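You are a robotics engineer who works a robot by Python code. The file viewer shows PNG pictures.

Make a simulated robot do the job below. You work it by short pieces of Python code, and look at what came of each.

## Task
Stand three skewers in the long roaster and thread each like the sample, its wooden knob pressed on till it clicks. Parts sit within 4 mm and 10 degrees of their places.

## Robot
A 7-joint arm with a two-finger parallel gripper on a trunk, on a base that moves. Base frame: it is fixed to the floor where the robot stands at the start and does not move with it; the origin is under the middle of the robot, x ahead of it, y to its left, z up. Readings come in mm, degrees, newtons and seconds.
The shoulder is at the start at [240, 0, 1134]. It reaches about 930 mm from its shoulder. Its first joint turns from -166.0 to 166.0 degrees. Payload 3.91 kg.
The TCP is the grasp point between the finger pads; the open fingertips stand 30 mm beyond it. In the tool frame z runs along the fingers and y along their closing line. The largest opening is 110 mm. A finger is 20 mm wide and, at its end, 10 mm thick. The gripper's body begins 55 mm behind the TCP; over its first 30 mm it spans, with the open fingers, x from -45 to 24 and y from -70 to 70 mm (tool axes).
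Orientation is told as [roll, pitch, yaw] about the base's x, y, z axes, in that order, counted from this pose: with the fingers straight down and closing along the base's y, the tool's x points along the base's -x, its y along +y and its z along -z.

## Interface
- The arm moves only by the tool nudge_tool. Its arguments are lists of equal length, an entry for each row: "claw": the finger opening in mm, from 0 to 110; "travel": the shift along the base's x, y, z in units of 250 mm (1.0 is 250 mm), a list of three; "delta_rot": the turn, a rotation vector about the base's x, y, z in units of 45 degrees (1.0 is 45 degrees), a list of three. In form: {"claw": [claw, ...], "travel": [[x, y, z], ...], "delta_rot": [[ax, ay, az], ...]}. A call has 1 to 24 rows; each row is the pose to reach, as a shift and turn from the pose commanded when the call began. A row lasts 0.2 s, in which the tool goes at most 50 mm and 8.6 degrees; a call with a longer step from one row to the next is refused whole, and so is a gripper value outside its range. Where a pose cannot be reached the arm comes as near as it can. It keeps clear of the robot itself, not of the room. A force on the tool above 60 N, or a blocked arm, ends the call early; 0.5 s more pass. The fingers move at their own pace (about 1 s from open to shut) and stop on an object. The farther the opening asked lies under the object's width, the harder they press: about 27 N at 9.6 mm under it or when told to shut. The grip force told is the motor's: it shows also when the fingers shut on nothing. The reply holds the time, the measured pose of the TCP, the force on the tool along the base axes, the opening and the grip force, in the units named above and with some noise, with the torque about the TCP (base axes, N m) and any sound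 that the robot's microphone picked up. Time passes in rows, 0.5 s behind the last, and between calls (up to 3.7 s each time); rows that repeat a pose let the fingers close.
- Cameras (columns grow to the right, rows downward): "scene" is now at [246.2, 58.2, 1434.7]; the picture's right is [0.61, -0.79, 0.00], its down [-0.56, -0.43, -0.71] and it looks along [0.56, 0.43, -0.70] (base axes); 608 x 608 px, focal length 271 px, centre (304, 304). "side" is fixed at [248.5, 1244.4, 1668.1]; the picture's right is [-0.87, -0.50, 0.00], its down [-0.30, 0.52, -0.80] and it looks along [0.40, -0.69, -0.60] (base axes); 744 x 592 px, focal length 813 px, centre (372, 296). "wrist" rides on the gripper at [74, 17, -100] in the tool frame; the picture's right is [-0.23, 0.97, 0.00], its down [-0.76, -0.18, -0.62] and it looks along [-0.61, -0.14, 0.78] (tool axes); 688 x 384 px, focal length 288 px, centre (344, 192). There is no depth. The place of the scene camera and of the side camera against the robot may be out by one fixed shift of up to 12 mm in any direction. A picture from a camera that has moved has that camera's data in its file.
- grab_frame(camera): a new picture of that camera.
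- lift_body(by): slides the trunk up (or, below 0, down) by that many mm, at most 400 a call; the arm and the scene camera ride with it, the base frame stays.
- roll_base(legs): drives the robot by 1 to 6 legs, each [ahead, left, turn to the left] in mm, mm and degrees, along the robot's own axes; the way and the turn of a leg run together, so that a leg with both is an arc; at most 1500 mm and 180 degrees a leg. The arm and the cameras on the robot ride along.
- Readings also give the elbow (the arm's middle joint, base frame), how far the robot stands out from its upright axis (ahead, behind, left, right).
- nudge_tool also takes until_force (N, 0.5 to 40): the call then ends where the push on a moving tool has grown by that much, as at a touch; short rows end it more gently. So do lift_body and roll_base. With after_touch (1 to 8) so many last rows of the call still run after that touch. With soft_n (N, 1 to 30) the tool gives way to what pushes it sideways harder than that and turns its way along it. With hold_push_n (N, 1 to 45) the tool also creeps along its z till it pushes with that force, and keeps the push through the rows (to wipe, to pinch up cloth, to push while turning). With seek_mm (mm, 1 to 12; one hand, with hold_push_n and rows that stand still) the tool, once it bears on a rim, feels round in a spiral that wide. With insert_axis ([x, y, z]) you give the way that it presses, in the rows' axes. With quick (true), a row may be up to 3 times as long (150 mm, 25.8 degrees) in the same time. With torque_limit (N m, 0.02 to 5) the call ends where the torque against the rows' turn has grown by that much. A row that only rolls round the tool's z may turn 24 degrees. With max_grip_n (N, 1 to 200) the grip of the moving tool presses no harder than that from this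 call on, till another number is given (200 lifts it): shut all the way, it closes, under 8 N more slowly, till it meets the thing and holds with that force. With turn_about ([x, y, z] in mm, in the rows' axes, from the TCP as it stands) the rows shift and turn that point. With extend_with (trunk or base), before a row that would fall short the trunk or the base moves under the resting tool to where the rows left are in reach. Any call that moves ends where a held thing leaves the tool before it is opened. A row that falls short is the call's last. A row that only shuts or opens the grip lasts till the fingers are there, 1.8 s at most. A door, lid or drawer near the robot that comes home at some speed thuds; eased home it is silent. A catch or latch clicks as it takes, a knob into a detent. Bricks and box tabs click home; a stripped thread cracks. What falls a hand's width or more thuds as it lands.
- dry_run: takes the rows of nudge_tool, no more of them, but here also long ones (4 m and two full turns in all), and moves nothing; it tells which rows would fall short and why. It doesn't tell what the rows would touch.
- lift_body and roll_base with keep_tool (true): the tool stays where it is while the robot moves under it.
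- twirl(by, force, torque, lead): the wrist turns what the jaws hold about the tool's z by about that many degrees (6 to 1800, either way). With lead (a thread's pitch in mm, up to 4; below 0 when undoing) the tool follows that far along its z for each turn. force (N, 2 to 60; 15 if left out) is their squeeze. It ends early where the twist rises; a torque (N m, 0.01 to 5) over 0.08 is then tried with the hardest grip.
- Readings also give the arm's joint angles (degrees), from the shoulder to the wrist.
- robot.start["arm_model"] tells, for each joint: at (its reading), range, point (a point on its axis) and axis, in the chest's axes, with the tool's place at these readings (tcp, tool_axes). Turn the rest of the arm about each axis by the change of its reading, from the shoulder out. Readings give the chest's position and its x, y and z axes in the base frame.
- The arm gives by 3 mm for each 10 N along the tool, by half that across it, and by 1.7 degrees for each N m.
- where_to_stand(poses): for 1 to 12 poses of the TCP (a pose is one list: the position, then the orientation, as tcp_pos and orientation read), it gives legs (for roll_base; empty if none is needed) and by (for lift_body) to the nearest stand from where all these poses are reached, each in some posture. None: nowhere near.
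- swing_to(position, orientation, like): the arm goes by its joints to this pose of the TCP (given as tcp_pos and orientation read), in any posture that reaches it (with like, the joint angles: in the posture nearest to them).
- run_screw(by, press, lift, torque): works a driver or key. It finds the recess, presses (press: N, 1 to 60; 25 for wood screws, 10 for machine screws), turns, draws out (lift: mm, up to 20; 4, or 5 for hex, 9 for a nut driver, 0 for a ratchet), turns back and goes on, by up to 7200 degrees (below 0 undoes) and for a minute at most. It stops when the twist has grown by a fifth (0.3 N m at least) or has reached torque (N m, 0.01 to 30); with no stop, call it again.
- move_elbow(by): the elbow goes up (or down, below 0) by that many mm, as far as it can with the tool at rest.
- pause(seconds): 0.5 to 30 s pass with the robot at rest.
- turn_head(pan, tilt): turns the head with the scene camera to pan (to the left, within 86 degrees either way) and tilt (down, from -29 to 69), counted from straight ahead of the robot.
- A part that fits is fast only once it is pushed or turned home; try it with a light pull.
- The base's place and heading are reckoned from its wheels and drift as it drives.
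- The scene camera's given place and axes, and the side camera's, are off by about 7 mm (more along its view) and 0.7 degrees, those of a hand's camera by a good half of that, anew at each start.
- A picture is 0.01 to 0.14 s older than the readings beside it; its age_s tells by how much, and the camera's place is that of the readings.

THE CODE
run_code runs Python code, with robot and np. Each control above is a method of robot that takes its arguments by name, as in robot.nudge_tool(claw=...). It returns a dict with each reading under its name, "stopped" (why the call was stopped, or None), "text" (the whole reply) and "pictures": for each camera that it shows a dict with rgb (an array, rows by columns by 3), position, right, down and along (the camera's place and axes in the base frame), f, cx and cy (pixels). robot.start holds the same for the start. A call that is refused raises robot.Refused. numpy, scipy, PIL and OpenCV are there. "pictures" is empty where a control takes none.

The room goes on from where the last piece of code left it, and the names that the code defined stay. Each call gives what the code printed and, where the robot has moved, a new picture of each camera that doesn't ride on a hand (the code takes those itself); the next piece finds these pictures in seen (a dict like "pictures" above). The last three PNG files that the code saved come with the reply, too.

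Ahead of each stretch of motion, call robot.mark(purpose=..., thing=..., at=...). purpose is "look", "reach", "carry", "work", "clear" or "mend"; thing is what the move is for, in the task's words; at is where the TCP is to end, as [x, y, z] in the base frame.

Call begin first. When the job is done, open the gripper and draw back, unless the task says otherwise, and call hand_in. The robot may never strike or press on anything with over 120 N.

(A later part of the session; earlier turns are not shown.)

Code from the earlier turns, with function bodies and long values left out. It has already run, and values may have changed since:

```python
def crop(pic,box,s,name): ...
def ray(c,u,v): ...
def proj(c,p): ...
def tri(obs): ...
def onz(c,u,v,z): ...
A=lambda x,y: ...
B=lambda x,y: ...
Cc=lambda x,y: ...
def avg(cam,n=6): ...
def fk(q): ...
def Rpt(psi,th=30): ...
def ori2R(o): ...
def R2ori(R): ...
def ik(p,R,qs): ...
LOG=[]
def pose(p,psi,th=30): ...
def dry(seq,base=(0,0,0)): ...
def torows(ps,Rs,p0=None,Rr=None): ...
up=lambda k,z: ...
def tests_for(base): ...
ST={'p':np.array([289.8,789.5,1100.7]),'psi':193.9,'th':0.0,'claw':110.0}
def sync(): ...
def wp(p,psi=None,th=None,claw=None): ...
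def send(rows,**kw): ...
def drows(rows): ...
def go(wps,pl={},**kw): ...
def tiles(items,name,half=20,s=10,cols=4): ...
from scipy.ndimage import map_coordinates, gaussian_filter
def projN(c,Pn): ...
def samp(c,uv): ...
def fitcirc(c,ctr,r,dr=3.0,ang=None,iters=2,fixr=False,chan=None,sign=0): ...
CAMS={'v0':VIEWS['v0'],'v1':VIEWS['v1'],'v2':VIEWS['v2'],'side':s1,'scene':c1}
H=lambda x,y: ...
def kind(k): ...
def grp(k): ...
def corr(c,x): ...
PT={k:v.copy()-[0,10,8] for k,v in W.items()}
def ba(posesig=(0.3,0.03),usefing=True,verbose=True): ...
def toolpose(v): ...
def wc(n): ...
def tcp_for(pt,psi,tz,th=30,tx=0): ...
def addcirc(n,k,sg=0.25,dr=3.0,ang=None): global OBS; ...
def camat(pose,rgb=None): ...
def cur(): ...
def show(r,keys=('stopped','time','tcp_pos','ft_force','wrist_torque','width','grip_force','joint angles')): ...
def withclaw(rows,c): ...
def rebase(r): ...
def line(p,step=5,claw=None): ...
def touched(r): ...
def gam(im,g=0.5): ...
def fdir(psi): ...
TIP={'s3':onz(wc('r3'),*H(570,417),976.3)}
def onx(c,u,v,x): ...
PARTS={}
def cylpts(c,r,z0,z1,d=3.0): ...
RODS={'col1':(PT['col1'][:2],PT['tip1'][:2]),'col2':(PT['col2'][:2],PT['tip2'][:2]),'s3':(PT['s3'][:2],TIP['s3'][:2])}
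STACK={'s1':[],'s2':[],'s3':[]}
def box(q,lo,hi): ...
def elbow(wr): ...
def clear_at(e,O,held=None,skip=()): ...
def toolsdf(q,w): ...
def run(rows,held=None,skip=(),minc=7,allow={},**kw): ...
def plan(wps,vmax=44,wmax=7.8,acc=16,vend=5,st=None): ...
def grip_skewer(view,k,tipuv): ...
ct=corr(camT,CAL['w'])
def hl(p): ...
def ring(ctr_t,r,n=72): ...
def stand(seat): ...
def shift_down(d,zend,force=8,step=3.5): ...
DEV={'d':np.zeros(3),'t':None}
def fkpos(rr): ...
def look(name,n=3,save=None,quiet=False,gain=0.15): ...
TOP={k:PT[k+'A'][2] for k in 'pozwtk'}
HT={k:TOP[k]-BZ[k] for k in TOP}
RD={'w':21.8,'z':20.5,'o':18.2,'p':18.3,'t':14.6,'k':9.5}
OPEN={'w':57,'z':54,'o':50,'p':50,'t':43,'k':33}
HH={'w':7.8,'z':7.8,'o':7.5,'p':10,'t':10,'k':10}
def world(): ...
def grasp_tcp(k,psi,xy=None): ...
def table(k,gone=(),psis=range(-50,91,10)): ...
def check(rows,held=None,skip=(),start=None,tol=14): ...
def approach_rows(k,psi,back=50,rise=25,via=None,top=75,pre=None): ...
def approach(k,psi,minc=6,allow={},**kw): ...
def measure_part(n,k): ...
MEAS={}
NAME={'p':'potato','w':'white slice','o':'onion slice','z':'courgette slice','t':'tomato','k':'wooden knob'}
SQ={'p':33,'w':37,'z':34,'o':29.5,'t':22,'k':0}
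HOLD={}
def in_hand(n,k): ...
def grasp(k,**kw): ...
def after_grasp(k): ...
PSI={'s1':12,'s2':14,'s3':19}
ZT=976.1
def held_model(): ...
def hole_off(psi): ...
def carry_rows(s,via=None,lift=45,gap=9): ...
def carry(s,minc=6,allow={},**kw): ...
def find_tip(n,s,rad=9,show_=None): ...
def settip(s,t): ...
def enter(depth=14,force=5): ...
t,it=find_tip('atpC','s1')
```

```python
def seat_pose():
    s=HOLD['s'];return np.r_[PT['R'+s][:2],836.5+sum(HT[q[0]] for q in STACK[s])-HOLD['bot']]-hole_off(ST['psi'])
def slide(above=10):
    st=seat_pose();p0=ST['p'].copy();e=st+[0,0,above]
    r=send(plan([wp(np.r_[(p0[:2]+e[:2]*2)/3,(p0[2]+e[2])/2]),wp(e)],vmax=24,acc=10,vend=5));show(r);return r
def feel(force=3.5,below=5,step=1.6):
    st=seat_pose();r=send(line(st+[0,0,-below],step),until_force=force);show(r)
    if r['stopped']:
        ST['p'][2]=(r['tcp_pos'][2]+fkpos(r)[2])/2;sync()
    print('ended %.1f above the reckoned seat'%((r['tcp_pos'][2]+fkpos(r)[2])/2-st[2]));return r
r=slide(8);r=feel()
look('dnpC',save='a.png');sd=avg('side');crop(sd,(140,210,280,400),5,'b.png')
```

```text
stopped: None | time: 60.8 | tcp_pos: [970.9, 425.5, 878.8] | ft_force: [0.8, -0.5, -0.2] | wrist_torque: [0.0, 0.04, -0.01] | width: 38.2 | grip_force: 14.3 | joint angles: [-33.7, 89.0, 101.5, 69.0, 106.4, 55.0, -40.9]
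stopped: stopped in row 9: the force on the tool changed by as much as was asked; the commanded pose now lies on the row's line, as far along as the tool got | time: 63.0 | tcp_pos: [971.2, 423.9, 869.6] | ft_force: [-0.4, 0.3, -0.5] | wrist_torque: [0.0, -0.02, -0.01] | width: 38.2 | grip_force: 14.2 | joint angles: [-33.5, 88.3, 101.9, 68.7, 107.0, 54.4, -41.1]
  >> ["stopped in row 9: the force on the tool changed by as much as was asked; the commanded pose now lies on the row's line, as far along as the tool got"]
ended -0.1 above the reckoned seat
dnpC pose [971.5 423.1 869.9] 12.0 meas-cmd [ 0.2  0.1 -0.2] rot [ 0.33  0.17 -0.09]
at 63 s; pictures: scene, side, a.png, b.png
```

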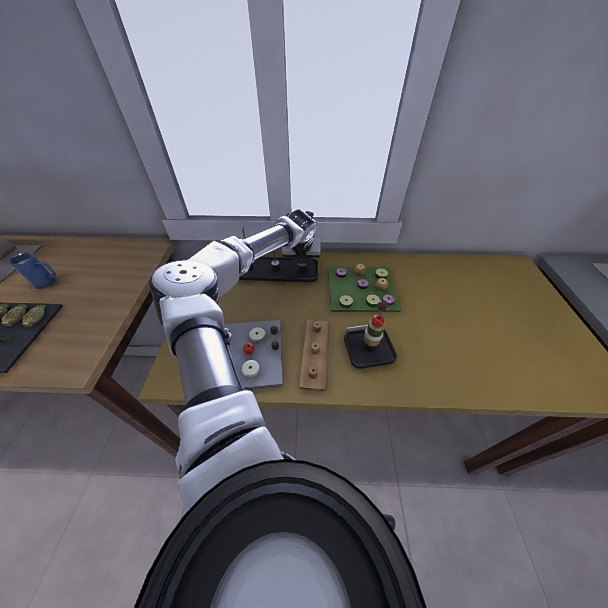

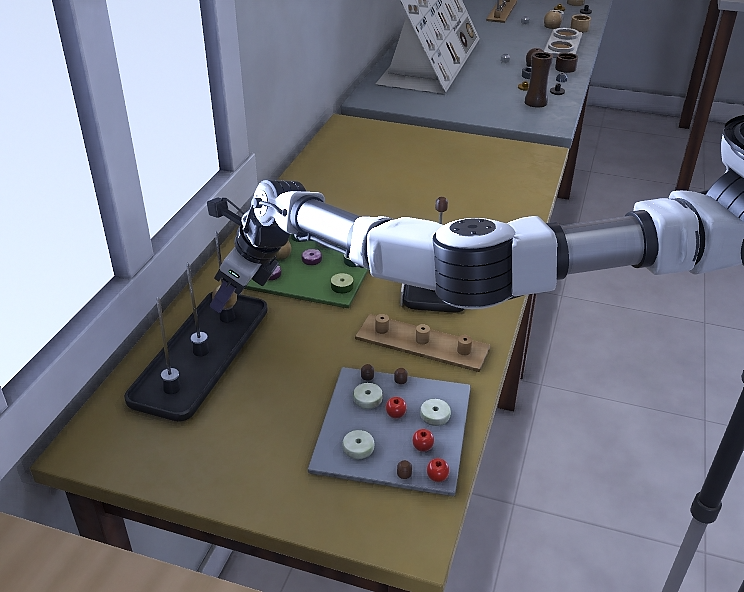

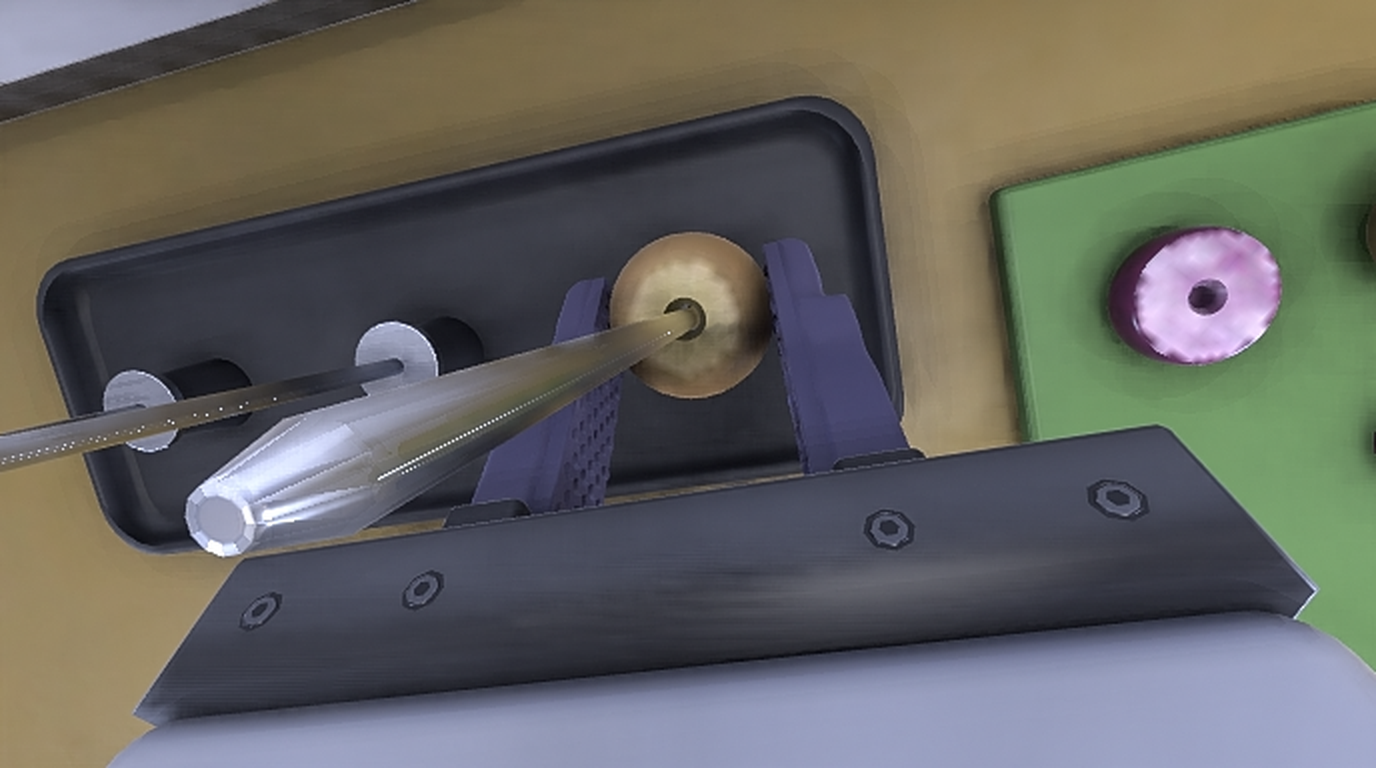

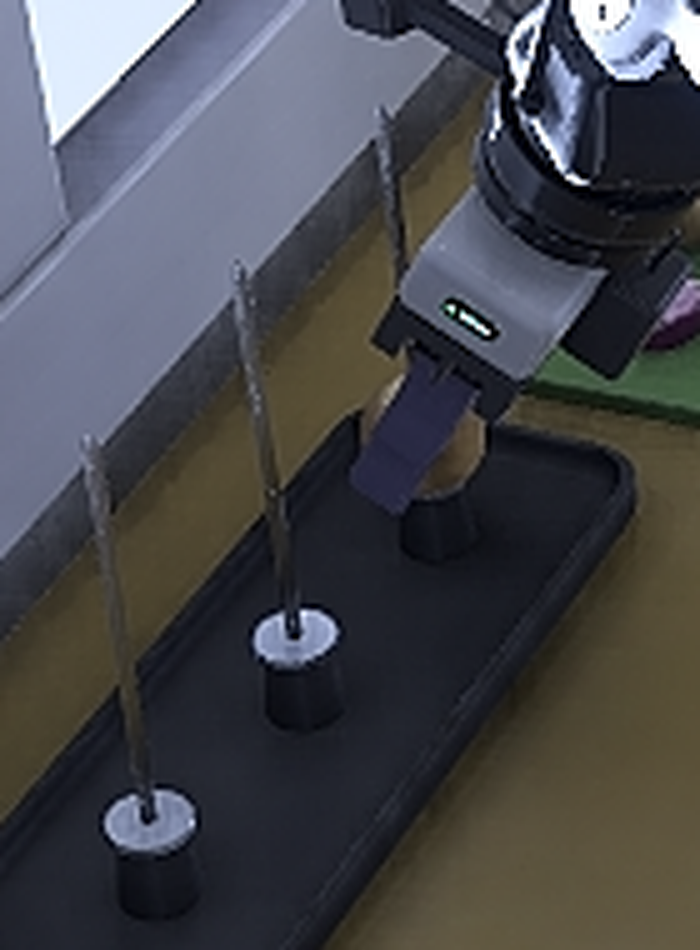

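```python
def booked():
    if HOLD.get('s'): STACK[HOLD['s']].append(HOLD['k']);o=OPEN[HOLD['k'][0]];nm=NAME[HOLD['k'][0]];HOLD.clear();REL.update(open=o,name=nm)
REL={}
def approach(k,psi,minc=6,allow={},dry_only=False,**kw):
    booked();st0=dict(ST);pre=[]
    if REL:
        e=cur();e[5]=REL['open'];ST['claw']=REL['open']
    rows,g=approach_rows(k,psi,**kw)
    own={('on'+s+STACK[s][-1][0]):2.5 for s in STACK if STACK[s]};own.update({'knob'+s:2.5 for s in STACK});own.update(allow)
    w=check(rows);d=drows(rows);ST.update(st0);print('rows',len(rows),d[:150],'near:',{f'{a}-{b}':v for (a,b),v in w.items()})
    ok=d.startswith('every') and len(rows)<=24 and all(v[0]>=(own.get(b,minc) if v[1]<3 else allow.get(b,minc)) for (a,b),v in w.items())
    if dry_only: return ok
    assert ok
    if REL:
        robot.mark(purpose='clear',thing=REL['name'],at=(ST['p']-25*fdir(ST['psi'])+[0,0,10]).round().tolist());r=send([e]);REL.clear()
        assert r['width']>e[5]-2,r['width']
    robot.mark(purpose='reach',thing=NAME[k[0]],at=g.round().tolist())
    r=send(rows);show(r);n='pre'+k;look(n,save='a.png');return measure_part(n,k)
booked()
table('pB',psis=range(-40,31,5));table('pA',psis=range(-50,21,5));table('pA',('pB',),psis=range(-50,21,5))
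approach('pB',-22,dry_only=True)
```

```text
pB -40:8 -35:11 -30:13 -25:12 -20:11 -15:11 -10:9 -5:8 0:6 5:6 10:6 15:7 20:7 25:6 30:6
pA -50:3 -45:4 -40:6 -35:8 -30:7 -25:5 -20:3 -15:2 -10:2 -5:2 0:2 5:2 10:2 15:1 20:1
pA -50:3 -45:4 -40:6 -35:8 -30:7 -25:5 -20:3 -15:2 -10:2 -5:2 0:2 5:2 10:2 15:1 20:1
rows 10 every row is in reach near: {'finger-ons1p': (3.9, np.float64(2.5)), 'finger-pB': (9.2, np.float64(10.0))}
at 63 s; pictures: scene, side
```

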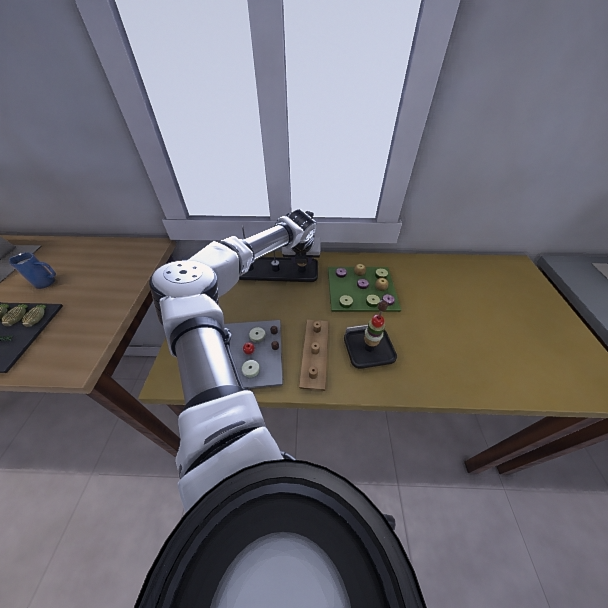

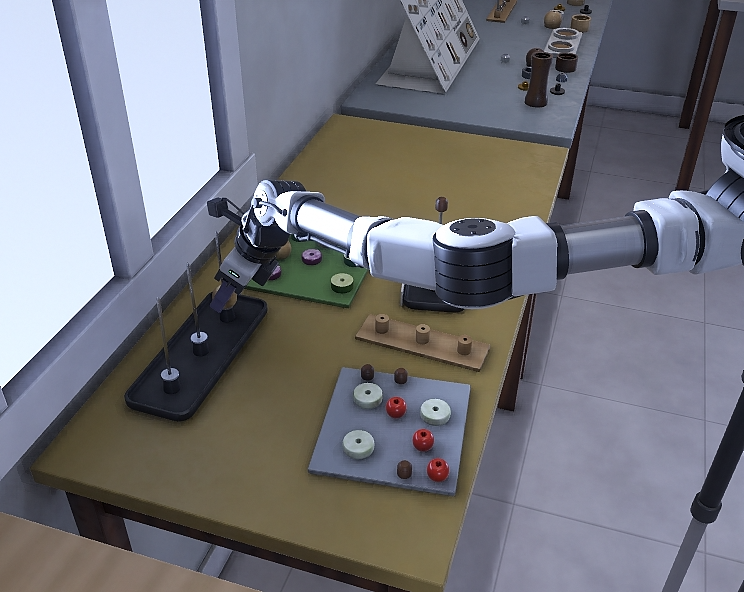

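```python
def fetch(k,psi,s,ap={},ca={}):
    c=approach(k,psi,**ap)
    assert np.linalg.norm(MEAS[k]-PARTS[k])<3.5,'part not where expected'
    grasp(k);r=LOG[-1]['r']
    assert abs(r['width']-(2*RD[k[0]]-1.5))<3 and r['grip_force']>8,'odd grip'
    assert abs(HOLD['a'][0]-HH[k[0]])<3.2 and abs(HOLD['a'][1])<1.5,'odd place in hand'
    carry(s,**ca)
    t,it=find_tip('at'+k,s);HOLD['tip']=t;tiles([it],'c.png',half=16,s=12,cols=1)
fetch('pB',-22,'s2')
```

```text
rows 10 every row is in reach near: {'finger-ons1p': (3.9, np.float64(2.5)), 'finger-pB': (9.2, np.float64(10.0))}
stopped: None | time: 66.2 | tcp_pos: [1000.0, 234.2, 874.3] | ft_force: [-0.4, 0.1, 0.0] | wrist_torque: [-0.03, 0.02, 0.01] | width: 54.1 | grip_force: 0.1 | joint angles: [-19.3, 85.5, 96.7, 63.3, 96.3, 52.6, -10.5]
prepB pose [999.5 233.3 875.4] -22.0 meas-cmd [ 0.8 -1.6 -0.2] rot [0.12 0.3  0.09]
pB seen at [1007.5  231.2  839.1] d [-0.5  0.3] r 4.73 rms 0.06
near {'finger-zA': 11.8, 'finger-oC': 12.8}
stopped: None | time: 68.1 | tcp_pos: [996.8, 235.6, 844.4] | ft_force: [-0.6, -0.4, 0.7] | wrist_torque: [-0.01, 0.01, 0.02] | width: 38.0 | grip_force: 14.5 | joint angles: [-19.2, 83.1, 98.2, 62.6, 97.8, 50.2, -10.6]
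gotpB pose [997.1 234.7 844.3] -22.0 meas-cmd [-1.  -1.  -0.1] rot [0.09 0.18 0.11]
gotpB top [10.8   0.07 -5.18] 4.75 0.04 outline [ 10.72   0.66 -19.82] 20.29 0.08
rows 12 near: {'held-rods2': 12.5}
stopped: None | time: 70.9 | tcp_pos: [922.3, 508.9, 1018.9] | ft_force: [0.0, 0.4, -1.4] | wrist_torque: [-0.01, 0.0, 0.01] | width: 38.0 | grip_force: 14.2 | joint angles: [-46.4, 99.8, 93.3, 76.3, 95.8, 63.7, -33.7]
atpB pose [ 922.2  507.  1019.1] 14.0 meas-cmd [-0.3  0.7 -0.6] rot [0.09 0.18 0.23]
atpB top [10.8   0.07 -5.18] 4.75 0.04 outline [ 10.82   0.59 -19.82] 20.28 0.07
s2 tip [964.  513.6 976.1] d [ 1.1 -3.1] lean [-0.1 -0.3]
at 71 s; pictures: scene, side, a.png, b.png, c.png
```

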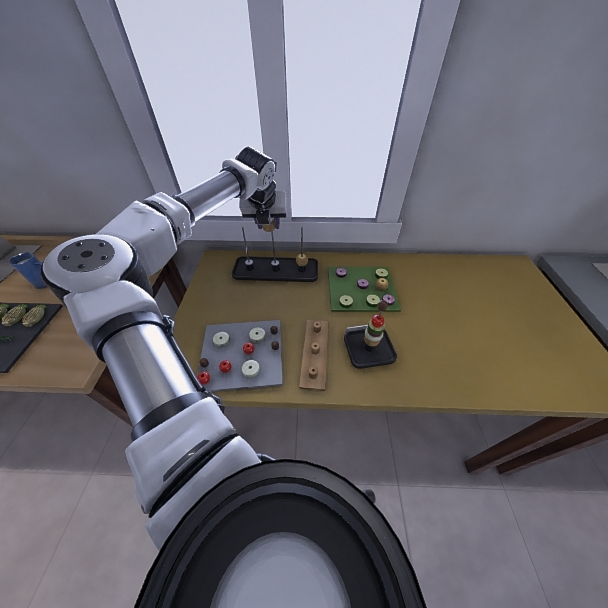

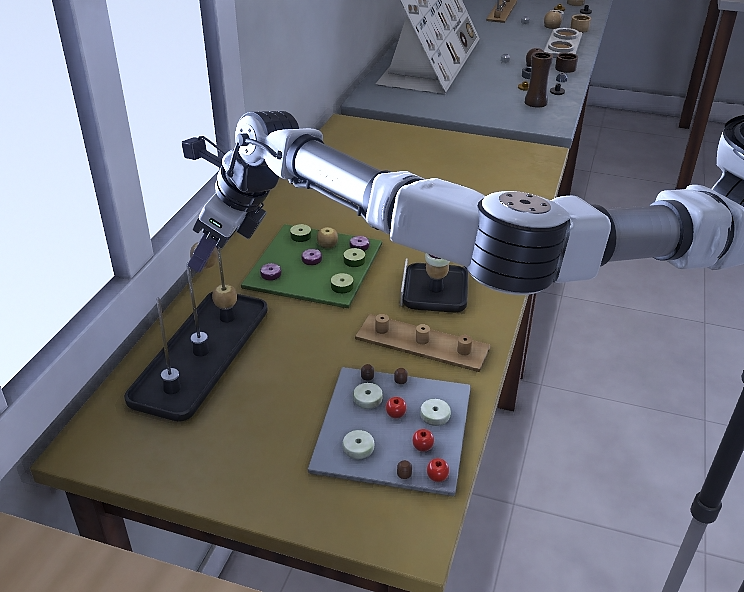

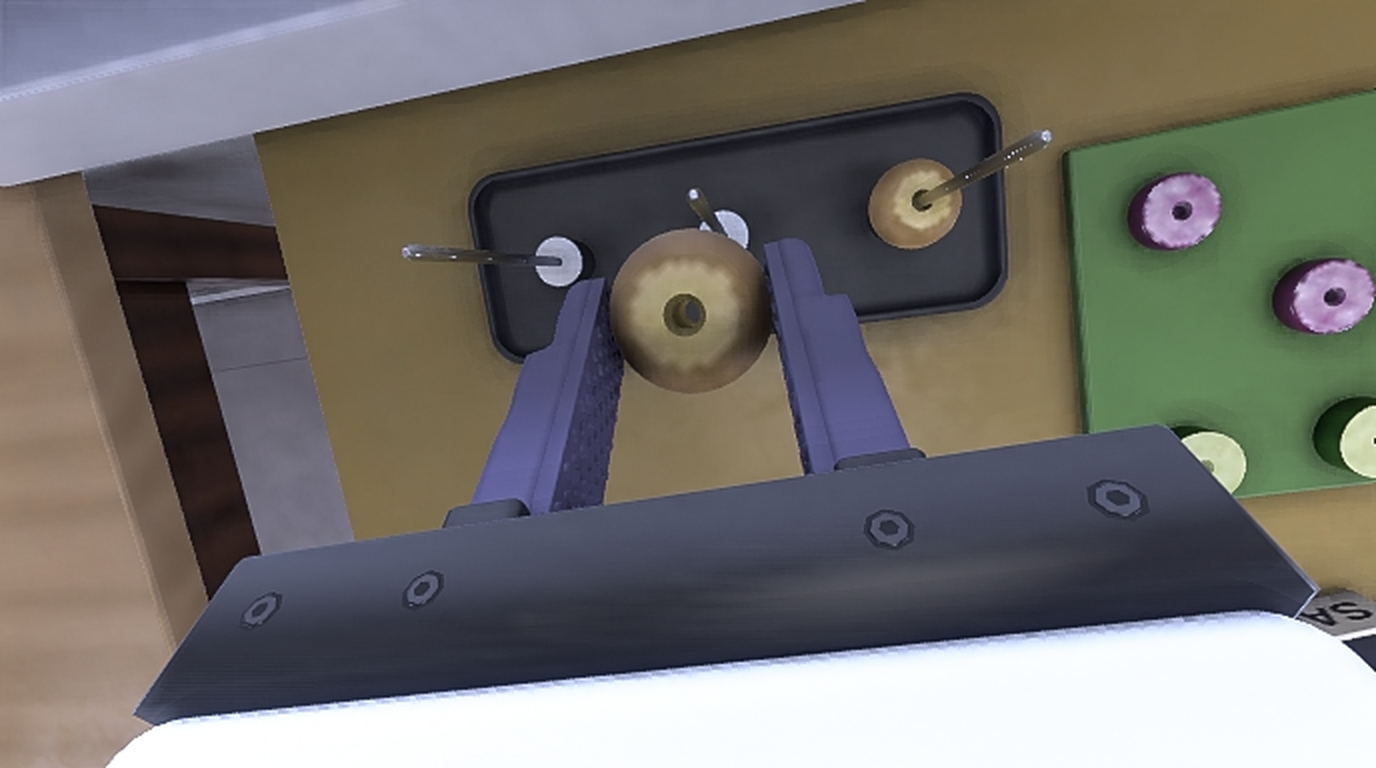

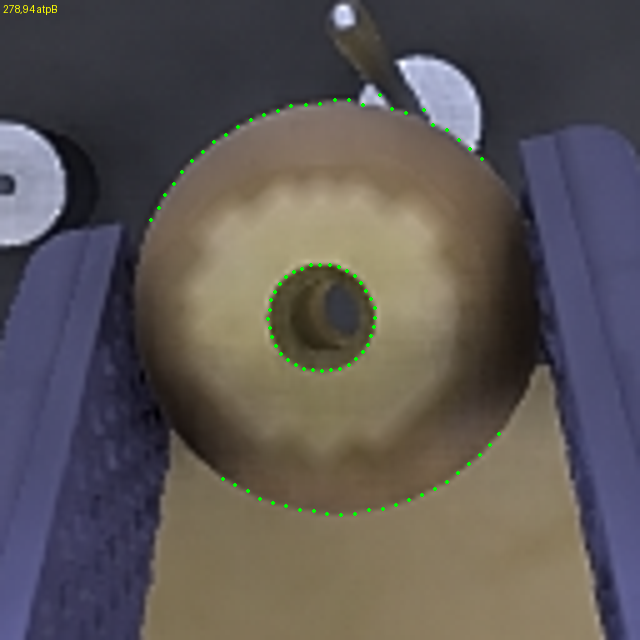

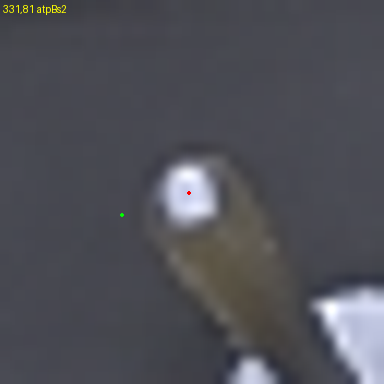

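```python
def zover(c,uv,xy):
    o,d=ray(c,*uv);t=(np.array(xy[:2])-o[:2])@d[:2]/(d[:2]@d[:2]);return (o+t*d).round(1)
print(zover(wc('atpB'),H(1046,136),PT['Rs1']),zover(wc('atpB'),H(406,252),PT['Rs3']),zover(wc('atpC'),H(387,258),PT['Rs2']),zover(wc('atpC'),H(146,316),PT['Rs3']),zover(wc('a1'),H(78,425),PT['Rs2']),zover(wc('a2'),H(150,190),PT['Rs3']),zover(wc('dnpC'),H(219,519),PT['Rs1']))
ZT=977.5
for s_ in ('s1','s2','s3'): settip(s_,np.r_[PT['R'+s_][:2],ZT])
def thread(feel_=False,gap=0.8):
    k,s=HOLD['k'],HOLD['s'];t,it=find_tip('at'+k,s);assert np.linalg.norm(t-PT['R'+s]-[0,0,ZT-PT['R'+s][2]])<6
    settip(s,t);r=enter();assert not r['stopped']
    look('in'+k,quiet=True);a0=HOLD['a'].copy();it2=in_hand('in'+k,k) if k[0] in 'pt' else (CAMS['in'+k]['rgb'],(343,160),[],'in')
    assert np.linalg.norm(r['ft_force'])<4
    if feel_: slide(7);r=feel()
    else: r=slide(gap)
    look('dn'+k,save='a.png');sd=avg('side');crop(sd,(120,200,300,420),4.5,'b.png');tiles([it,it2],'c.png',half=40,s=5,cols=2)
thread()
```

```text
[980.8 425.2 979. ] [944.3 601.6 972.1] [963.3 514.  977.6] [944.  601.3 975.1] [963.7 513.8 978.2] [944.1 601.6 975.5] [981.4 425.4 977.3]
s2 tip [963.8 513.4 977.5] d [-0.3 -0.5] lean [-0.3 -0.5]
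stopped: None | time: 73.6 | tcp_pos: [953.8, 511.5, 997.8] | ft_force: [-0.5, -0.4, -0.8] | wrist_torque: [0.02, 0.01, 0.0] | width: 38.0 | grip_force: 13.6 | joint angles: [-41.0, 97.3, 94.6, 67.6, 96.2, 62.2, -30.2]
inpB top [10.79  0.07 -5.18] 4.75 0.04 outline [ 10.73   0.63 -19.82] 20.35 0.07
stopped: None | time: 75.4 | tcp_pos: [953.9, 512.5, 871.5] | ft_force: [0.5, 0.2, 0.0] | wrist_torque: [-0.01, 0.02, -0.04] | width: 38.0 | grip_force: 13.9 | joint angles: [-39.8, 87.8, 100.9, 65.3, 103.3, 53.0, -32.3]
dnpB pose [954.2 511.9 872.2] 14.0 meas-cmd [0.5 0.9 0.6] rot [0.15 0.19 0.23]
at 75 s; pictures: scene, side, a.png, b.png, c.png
```

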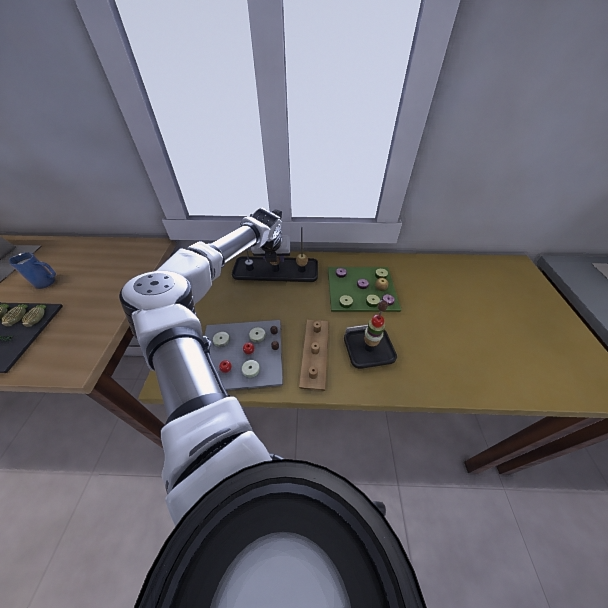

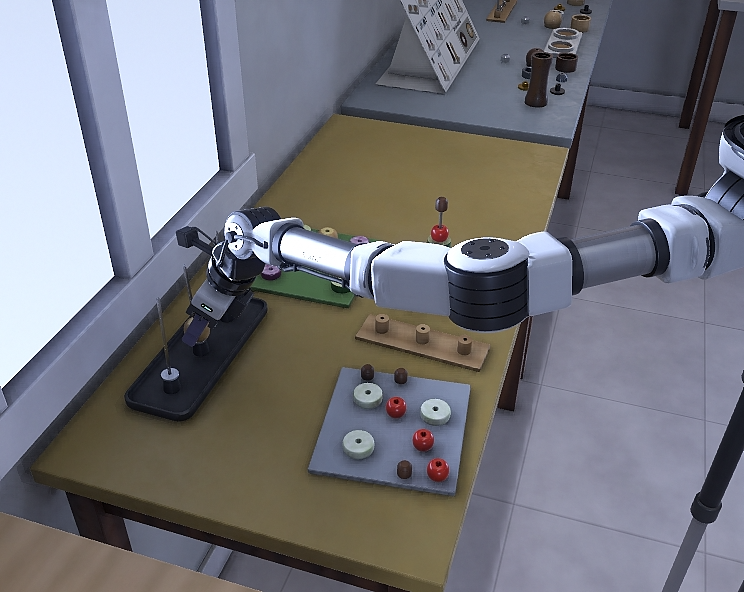

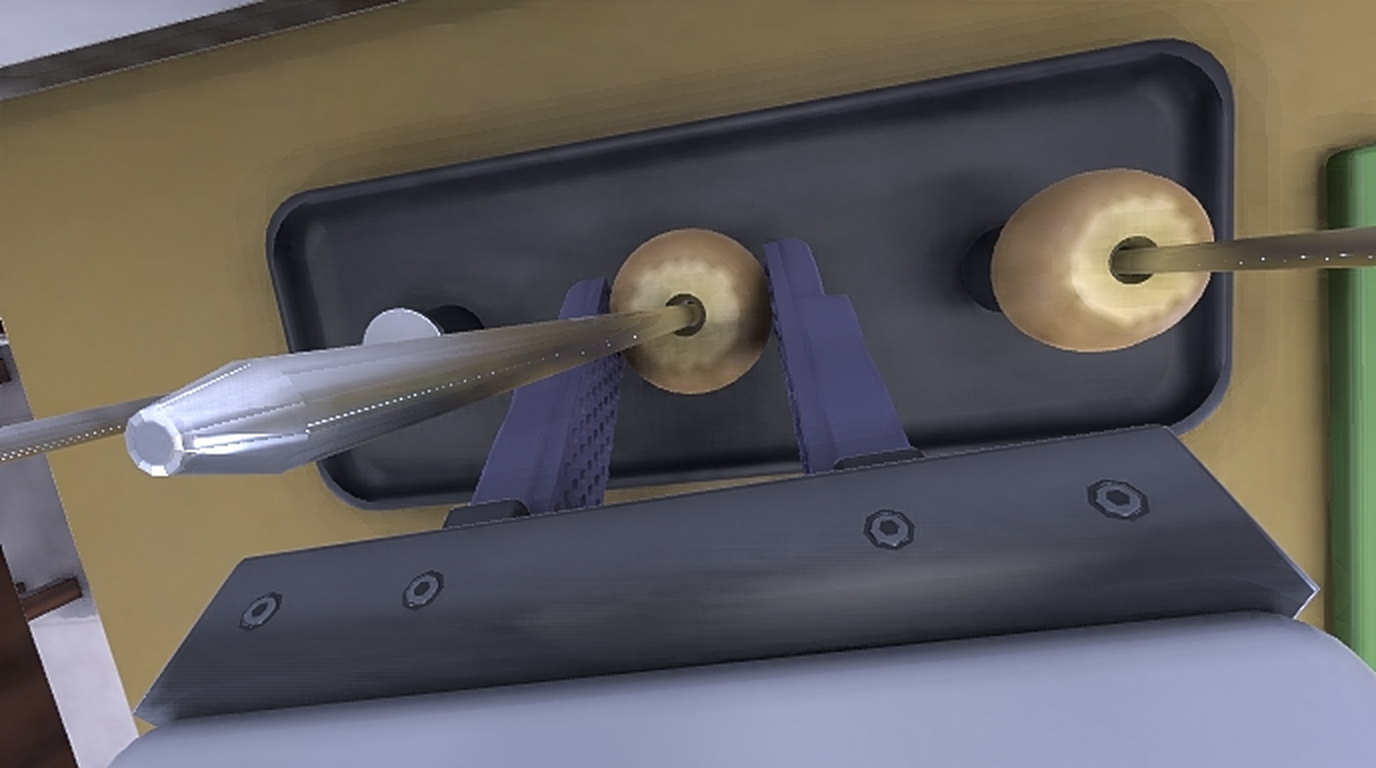

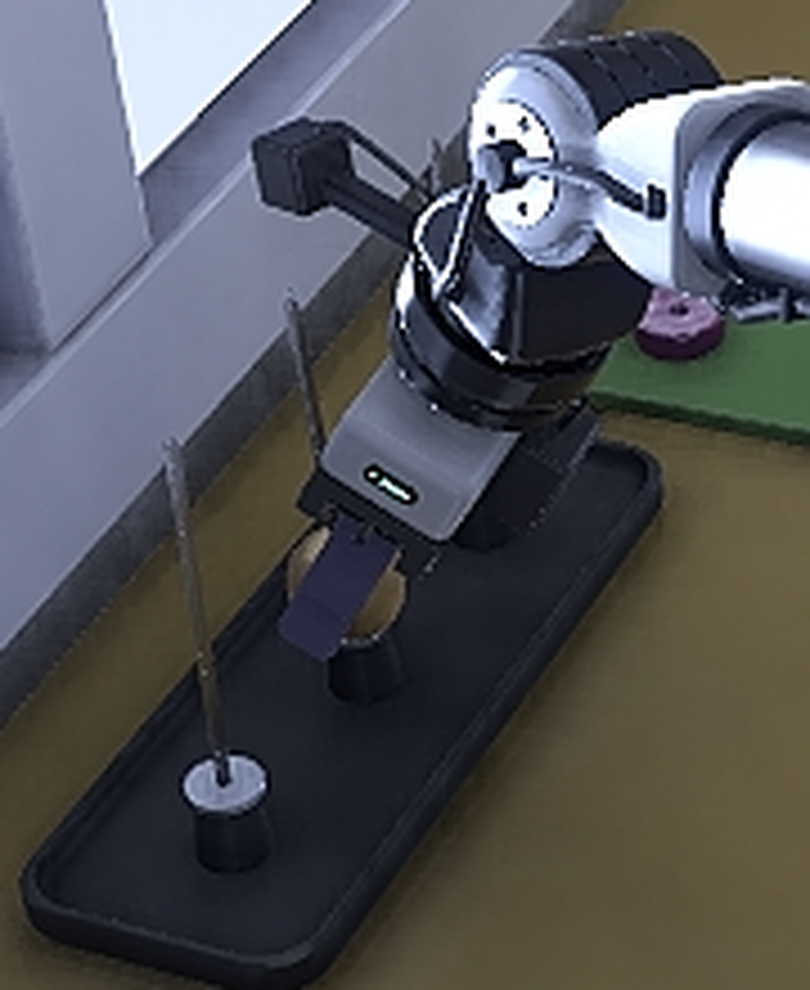

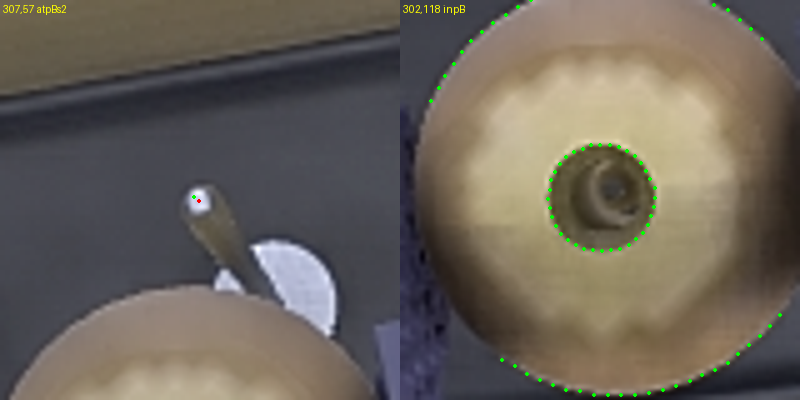

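```python
settip('s3',[944.6,600.4,ZT])
fetch('pA',-34,'s3',ap=dict(back=62,rise=30))
```

```text
rows 13 every row is in reach near: {'finger-ons2p': (4.3, np.float64(1.0)), 'finger-pA': (9.2, np.float64(13.0))}
stopped: None | time: 79.2 | tcp_pos: [945.9, 164.0, 876.0] | ft_force: [0.0, 0.7, 0.0] | wrist_torque: [0.01, 0.0, 0.02] | width: 54.0 | grip_force: 0.1 | joint angles: [-21.3, 86.3, 97.9, 77.2, 97.3, 52.1, -10.7]
prepA pose [945.7 162.4 876.4] -34.0 meas-cmd [0.3 0.4 1. ] rot [0.11 0.15 0.18]
pA seen at [952.9 157.3 839.1] d [-0.9  0.8] r 4.76 rms 0.05
near {'finger-oA': 7.2, 'finger-oB': 7.5, 'finger-zA': 13.2}
stopped: None | time: 80.9 | tcp_pos: [944.5, 162.9, 842.9] | ft_force: [-1.2, -0.2, 0.9] | wrist_torque: [0.03, -0.03, 0.02] | width: 38.8 | grip_force: 15.1 | joint angles: [-20.9, 83.8, 99.6, 76.0, 99.1, 49.8, -10.6]
gotpA pose [944.5 162.3 844. ] -34.0 meas-cmd [ 0.1 -0.5  0.1] rot [0.07 0.16 0.24]
gotpA top [ 9.85  0.05 -4.92] 4.75 0.04 outline [  9.75   0.55 -19.55] 20.28 0.1
rows 15 near: {'finger-oA': 13.4, 'finger-oB': 12.3, 'held-rods3': 13.5}
stopped: None | time: 84.5 | tcp_pos: [905.3, 588.0, 1019.7] | ft_force: [0.2, -0.1, -0.5] | wrist_torque: [0.02, -0.04, -0.02] | width: 38.8 | grip_force: 14.9 | joint angles: [-50.3, 99.1, 93.2, 70.9, 94.3, 63.0, -28.7]
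atpA pose [ 906.1  586.9 1019.9] 19.0 meas-cmd [-0.  -0.1 -0.9] rot [-0.03 -0.04 -0.02]
atpA top [ 9.86  0.05 -4.92] 4.75 0.05 outline [  9.82   0.56 -19.55] 20.25 0.05
s3 tip [944.2 599.  977.5] d [-0.4 -1.4] lean [-2.8 -2.5]
at 84 s; pictures: scene, side, a.png, b.png, c.png
```

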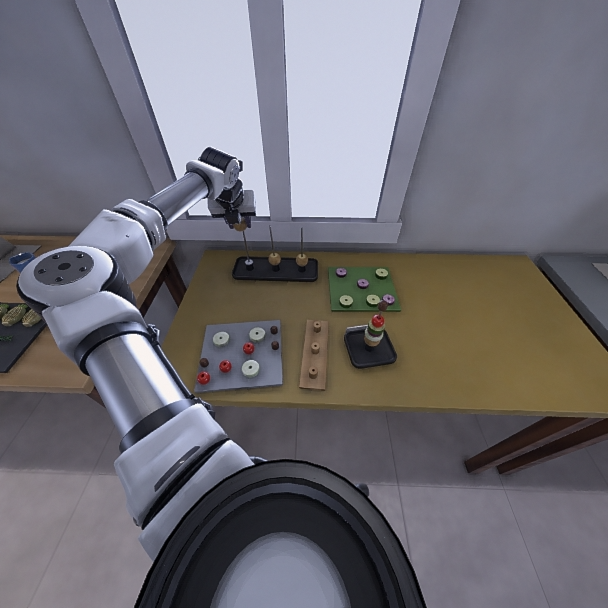

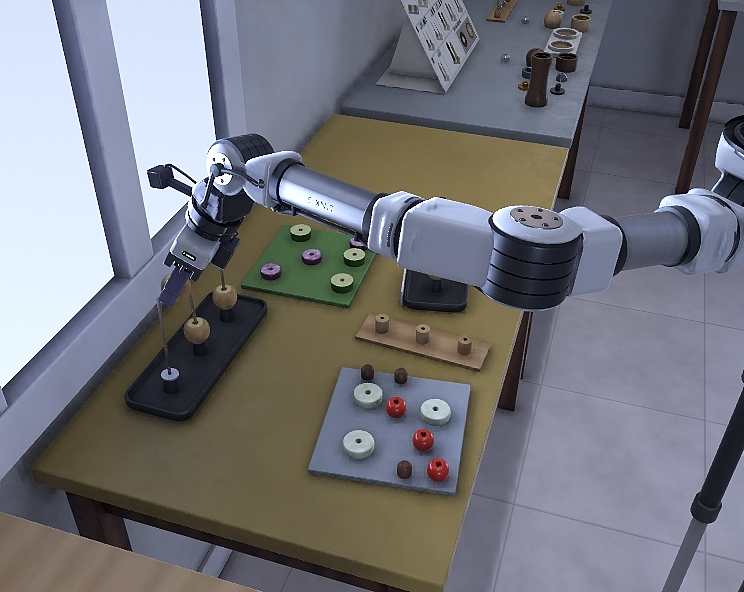

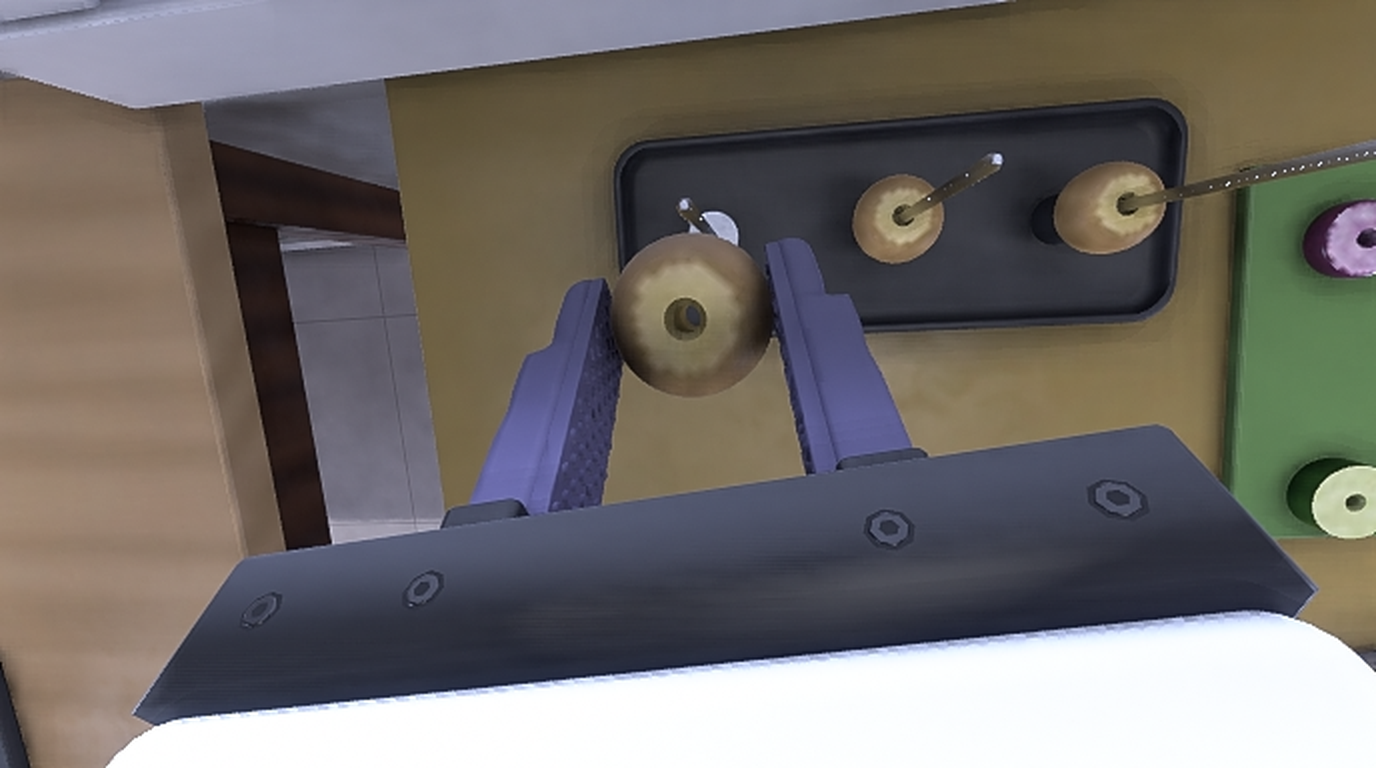

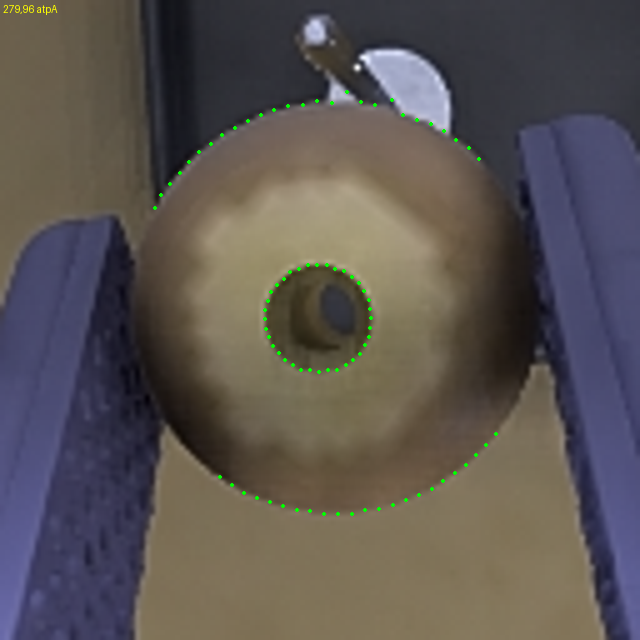

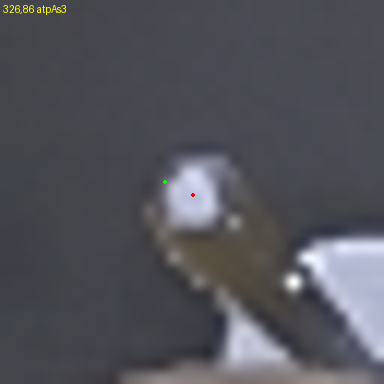

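```python
settip('s2',onz(wc('atpA'),*H(996,160),ZT));print(TIP)
thread()
booked()
table('wC',psis=range(0,51,10));table('wA',('wC',),psis=range(-45,1,5));table('wB',('wC','wA'),psis=range(0,71,5))
approach('wC',20,dry_only=True)
```

```text
{'s3': array([944.6, 600.4, 977.5]), 's2': array([965.15332084, 519.85066402, 977.5       ]), 's1': array([980.90203875, 425.19921422, 977.5       ])}
s3 tip [944.2 599.  977.5] d [-0.4 -1.4] lean [-2.8 -2.5]
stopped: None | time: 87.1 | tcp_pos: [934.2, 596.4, 996.1] | ft_force: [-0.6, -0.3, -0.5] | wrist_torque: [0.0, -0.01, -0.01] | width: 38.8 | grip_force: 14.9 | joint angles: [-44.8, 96.3, 94.2, 61.3, 94.3, 61.5, -24.3]
inpA top [ 9.84  0.05 -4.92] 4.75 0.04 outline [  9.76   0.56 -19.55] 20.32 0.07
stopped: None | time: 88.8 | tcp_pos: [939.9, 599.6, 871.7] | ft_force: [0.3, -0.3, -0.3] | wrist_torque: [0.0, 0.01, 0.02] | width: 38.8 | grip_force: 15.2 | joint angles: [-43.1, 86.7, 99.7, 58.0, 100.2, 52.1, -25.2]
dnpA pose [938.7 598.7 871.9] 19.0 meas-cmd [1.1 0.6 0.5] rot [-0.07 -0.15 -0.06]
wC 0:26 10:24 20:24 30:27 40:28 50:24
wA -45:8 -40:10 -35:12 -30:14 -25:14 -20:11 -15:8 -10:6 -5:2 0:0
wB 0:4 5:5 10:7 15:9 20:8 25:7 30:6 35:6 40:7 45:9 50:11 55:14 60:17 65:14 70:10
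rows 11 every row is in reach near: {'body-rods3': (12.0, np.float64(0.0)), 'body-rods2': (13.8, np.float64(0.0)), 'finger-ons3p': (4.6, np.float64(1.0)), 'finger-wC': (13.0, np.float64(11.0))}
at 89 s; pictures: scene, side, a.png, b.png, c.png
```

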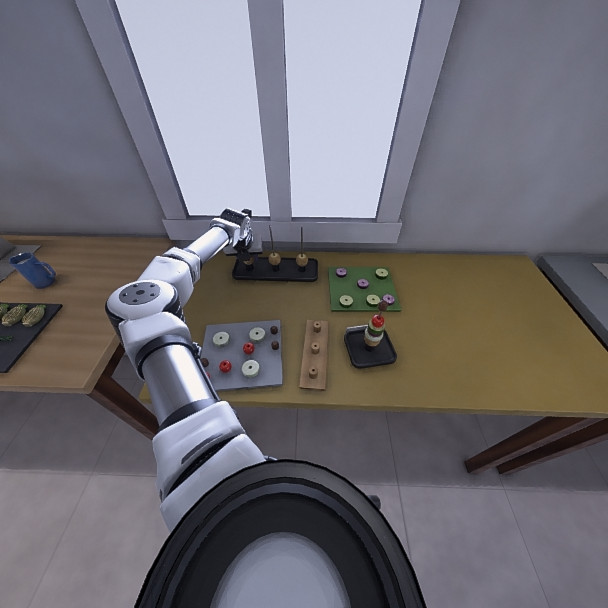

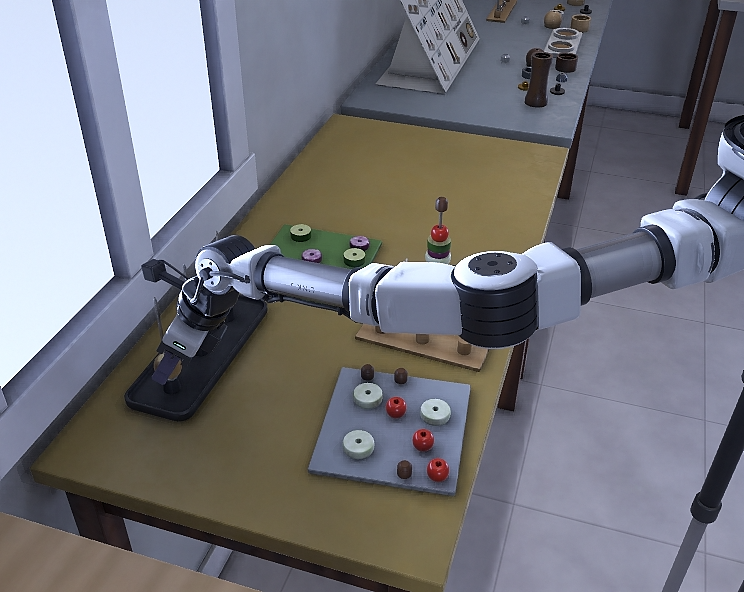

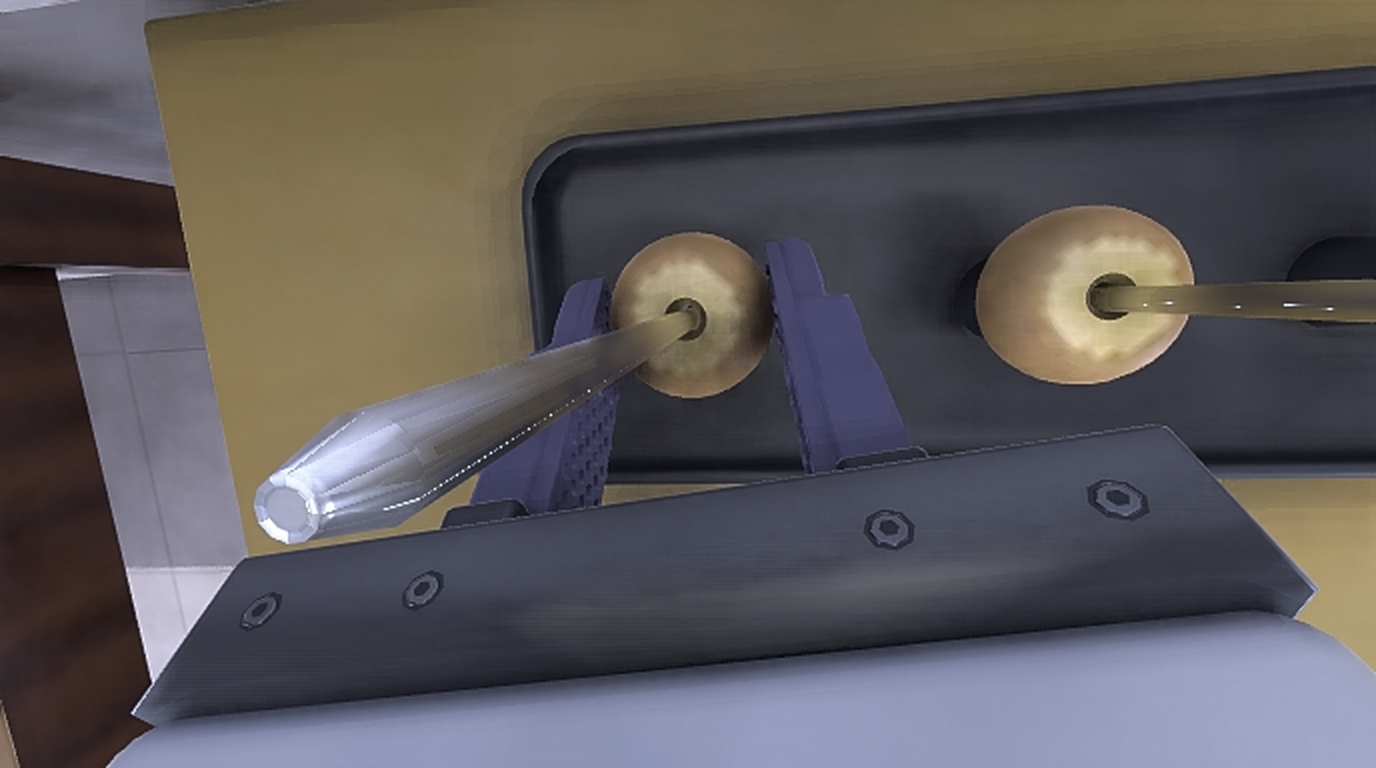

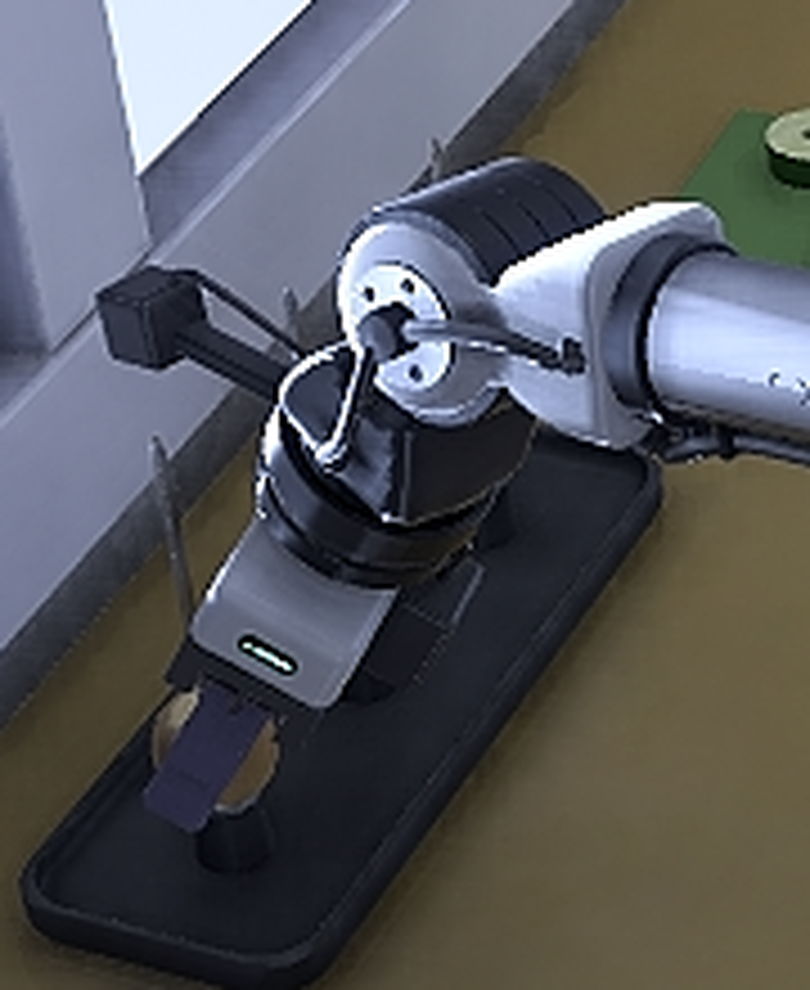

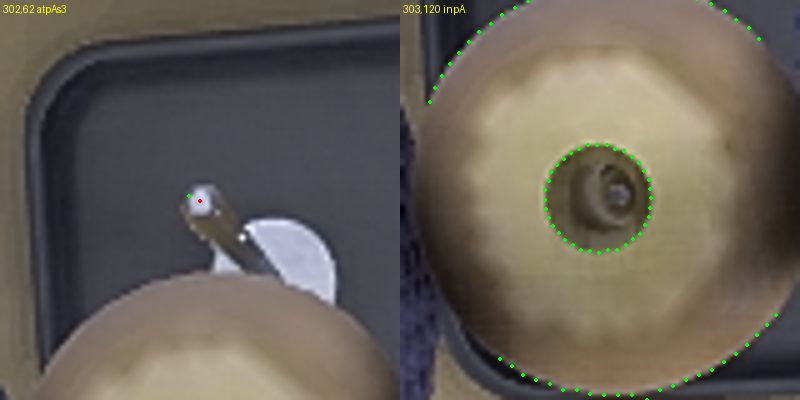

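```python
settip('s3',onz(wc('dnpA'),*H(287,508),ZT));print(TIP['s3'])
approach('wC',20)
assert np.linalg.norm(MEAS['wC']-PARTS['wC'])<3.5
print(fitcirc(wc('prewC'),np.r_[MEAS['wC'],TOP['w']-1],21.5,dr=3)[:3])
grasp('wC')
```

```text
[947.46871477 602.1151887  977.5       ]
rows 11 every row is in reach near: {'body-rods2': (13.8, np.float64(0.0)), 'finger-ons3p': (4.6, np.float64(1.0)), 'finger-wC': (13.0, np.float64(11.0))}
stopped: None | time: 92.2 | tcp_pos: [637.1, 565.4, 864.5] | ft_force: [0.1, -0.3, 0.1] | wrist_torque: [0.01, -0.01, -0.02] | width: 56.4 | grip_force: 0.1 | joint angles: [-90.0, 94.3, 107.7, 123.4, 120.2, 51.8, -51.2]
prewC pose [637.5 564.6 863.9] 20.0 meas-cmd [ 0.1  1.4 -0.6] rot [0.05 0.27 0.04]
wC seen at [646.4 566.2 822.3] d [1.8 0.1] r 3.39 rms 0.17
(array([648.22686366, 565.97409389, 821.30650393]), np.float64(22.091966547436893), 0.7294435419550922)
near {}
stopped: None | time: 93.6 | tcp_pos: [638.5, 557.8, 852.2] | ft_force: [-2.0, -7.8, 27.5] | wrist_torque: [-0.92, -0.38, -0.16] | width: 38.7 | grip_force: 4.0 | joint angles: [-90.4, 92.0, 108.8, 123.0, 122.0, 49.6, -51.2]
gotwC pose [638.9 557.7 851.3] 20.0 meas-cmd [-0.2 -6.1 12.3] rot [-1.54 -1.65 -0.48]
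gotwC top [  9.49  -0.46 -29.  ] 4.31 0.39 outline [  8.93  -1.51 -30.  ] 21.94 0.63
at 94 s; pictures: scene, side, a.png, b.png
```

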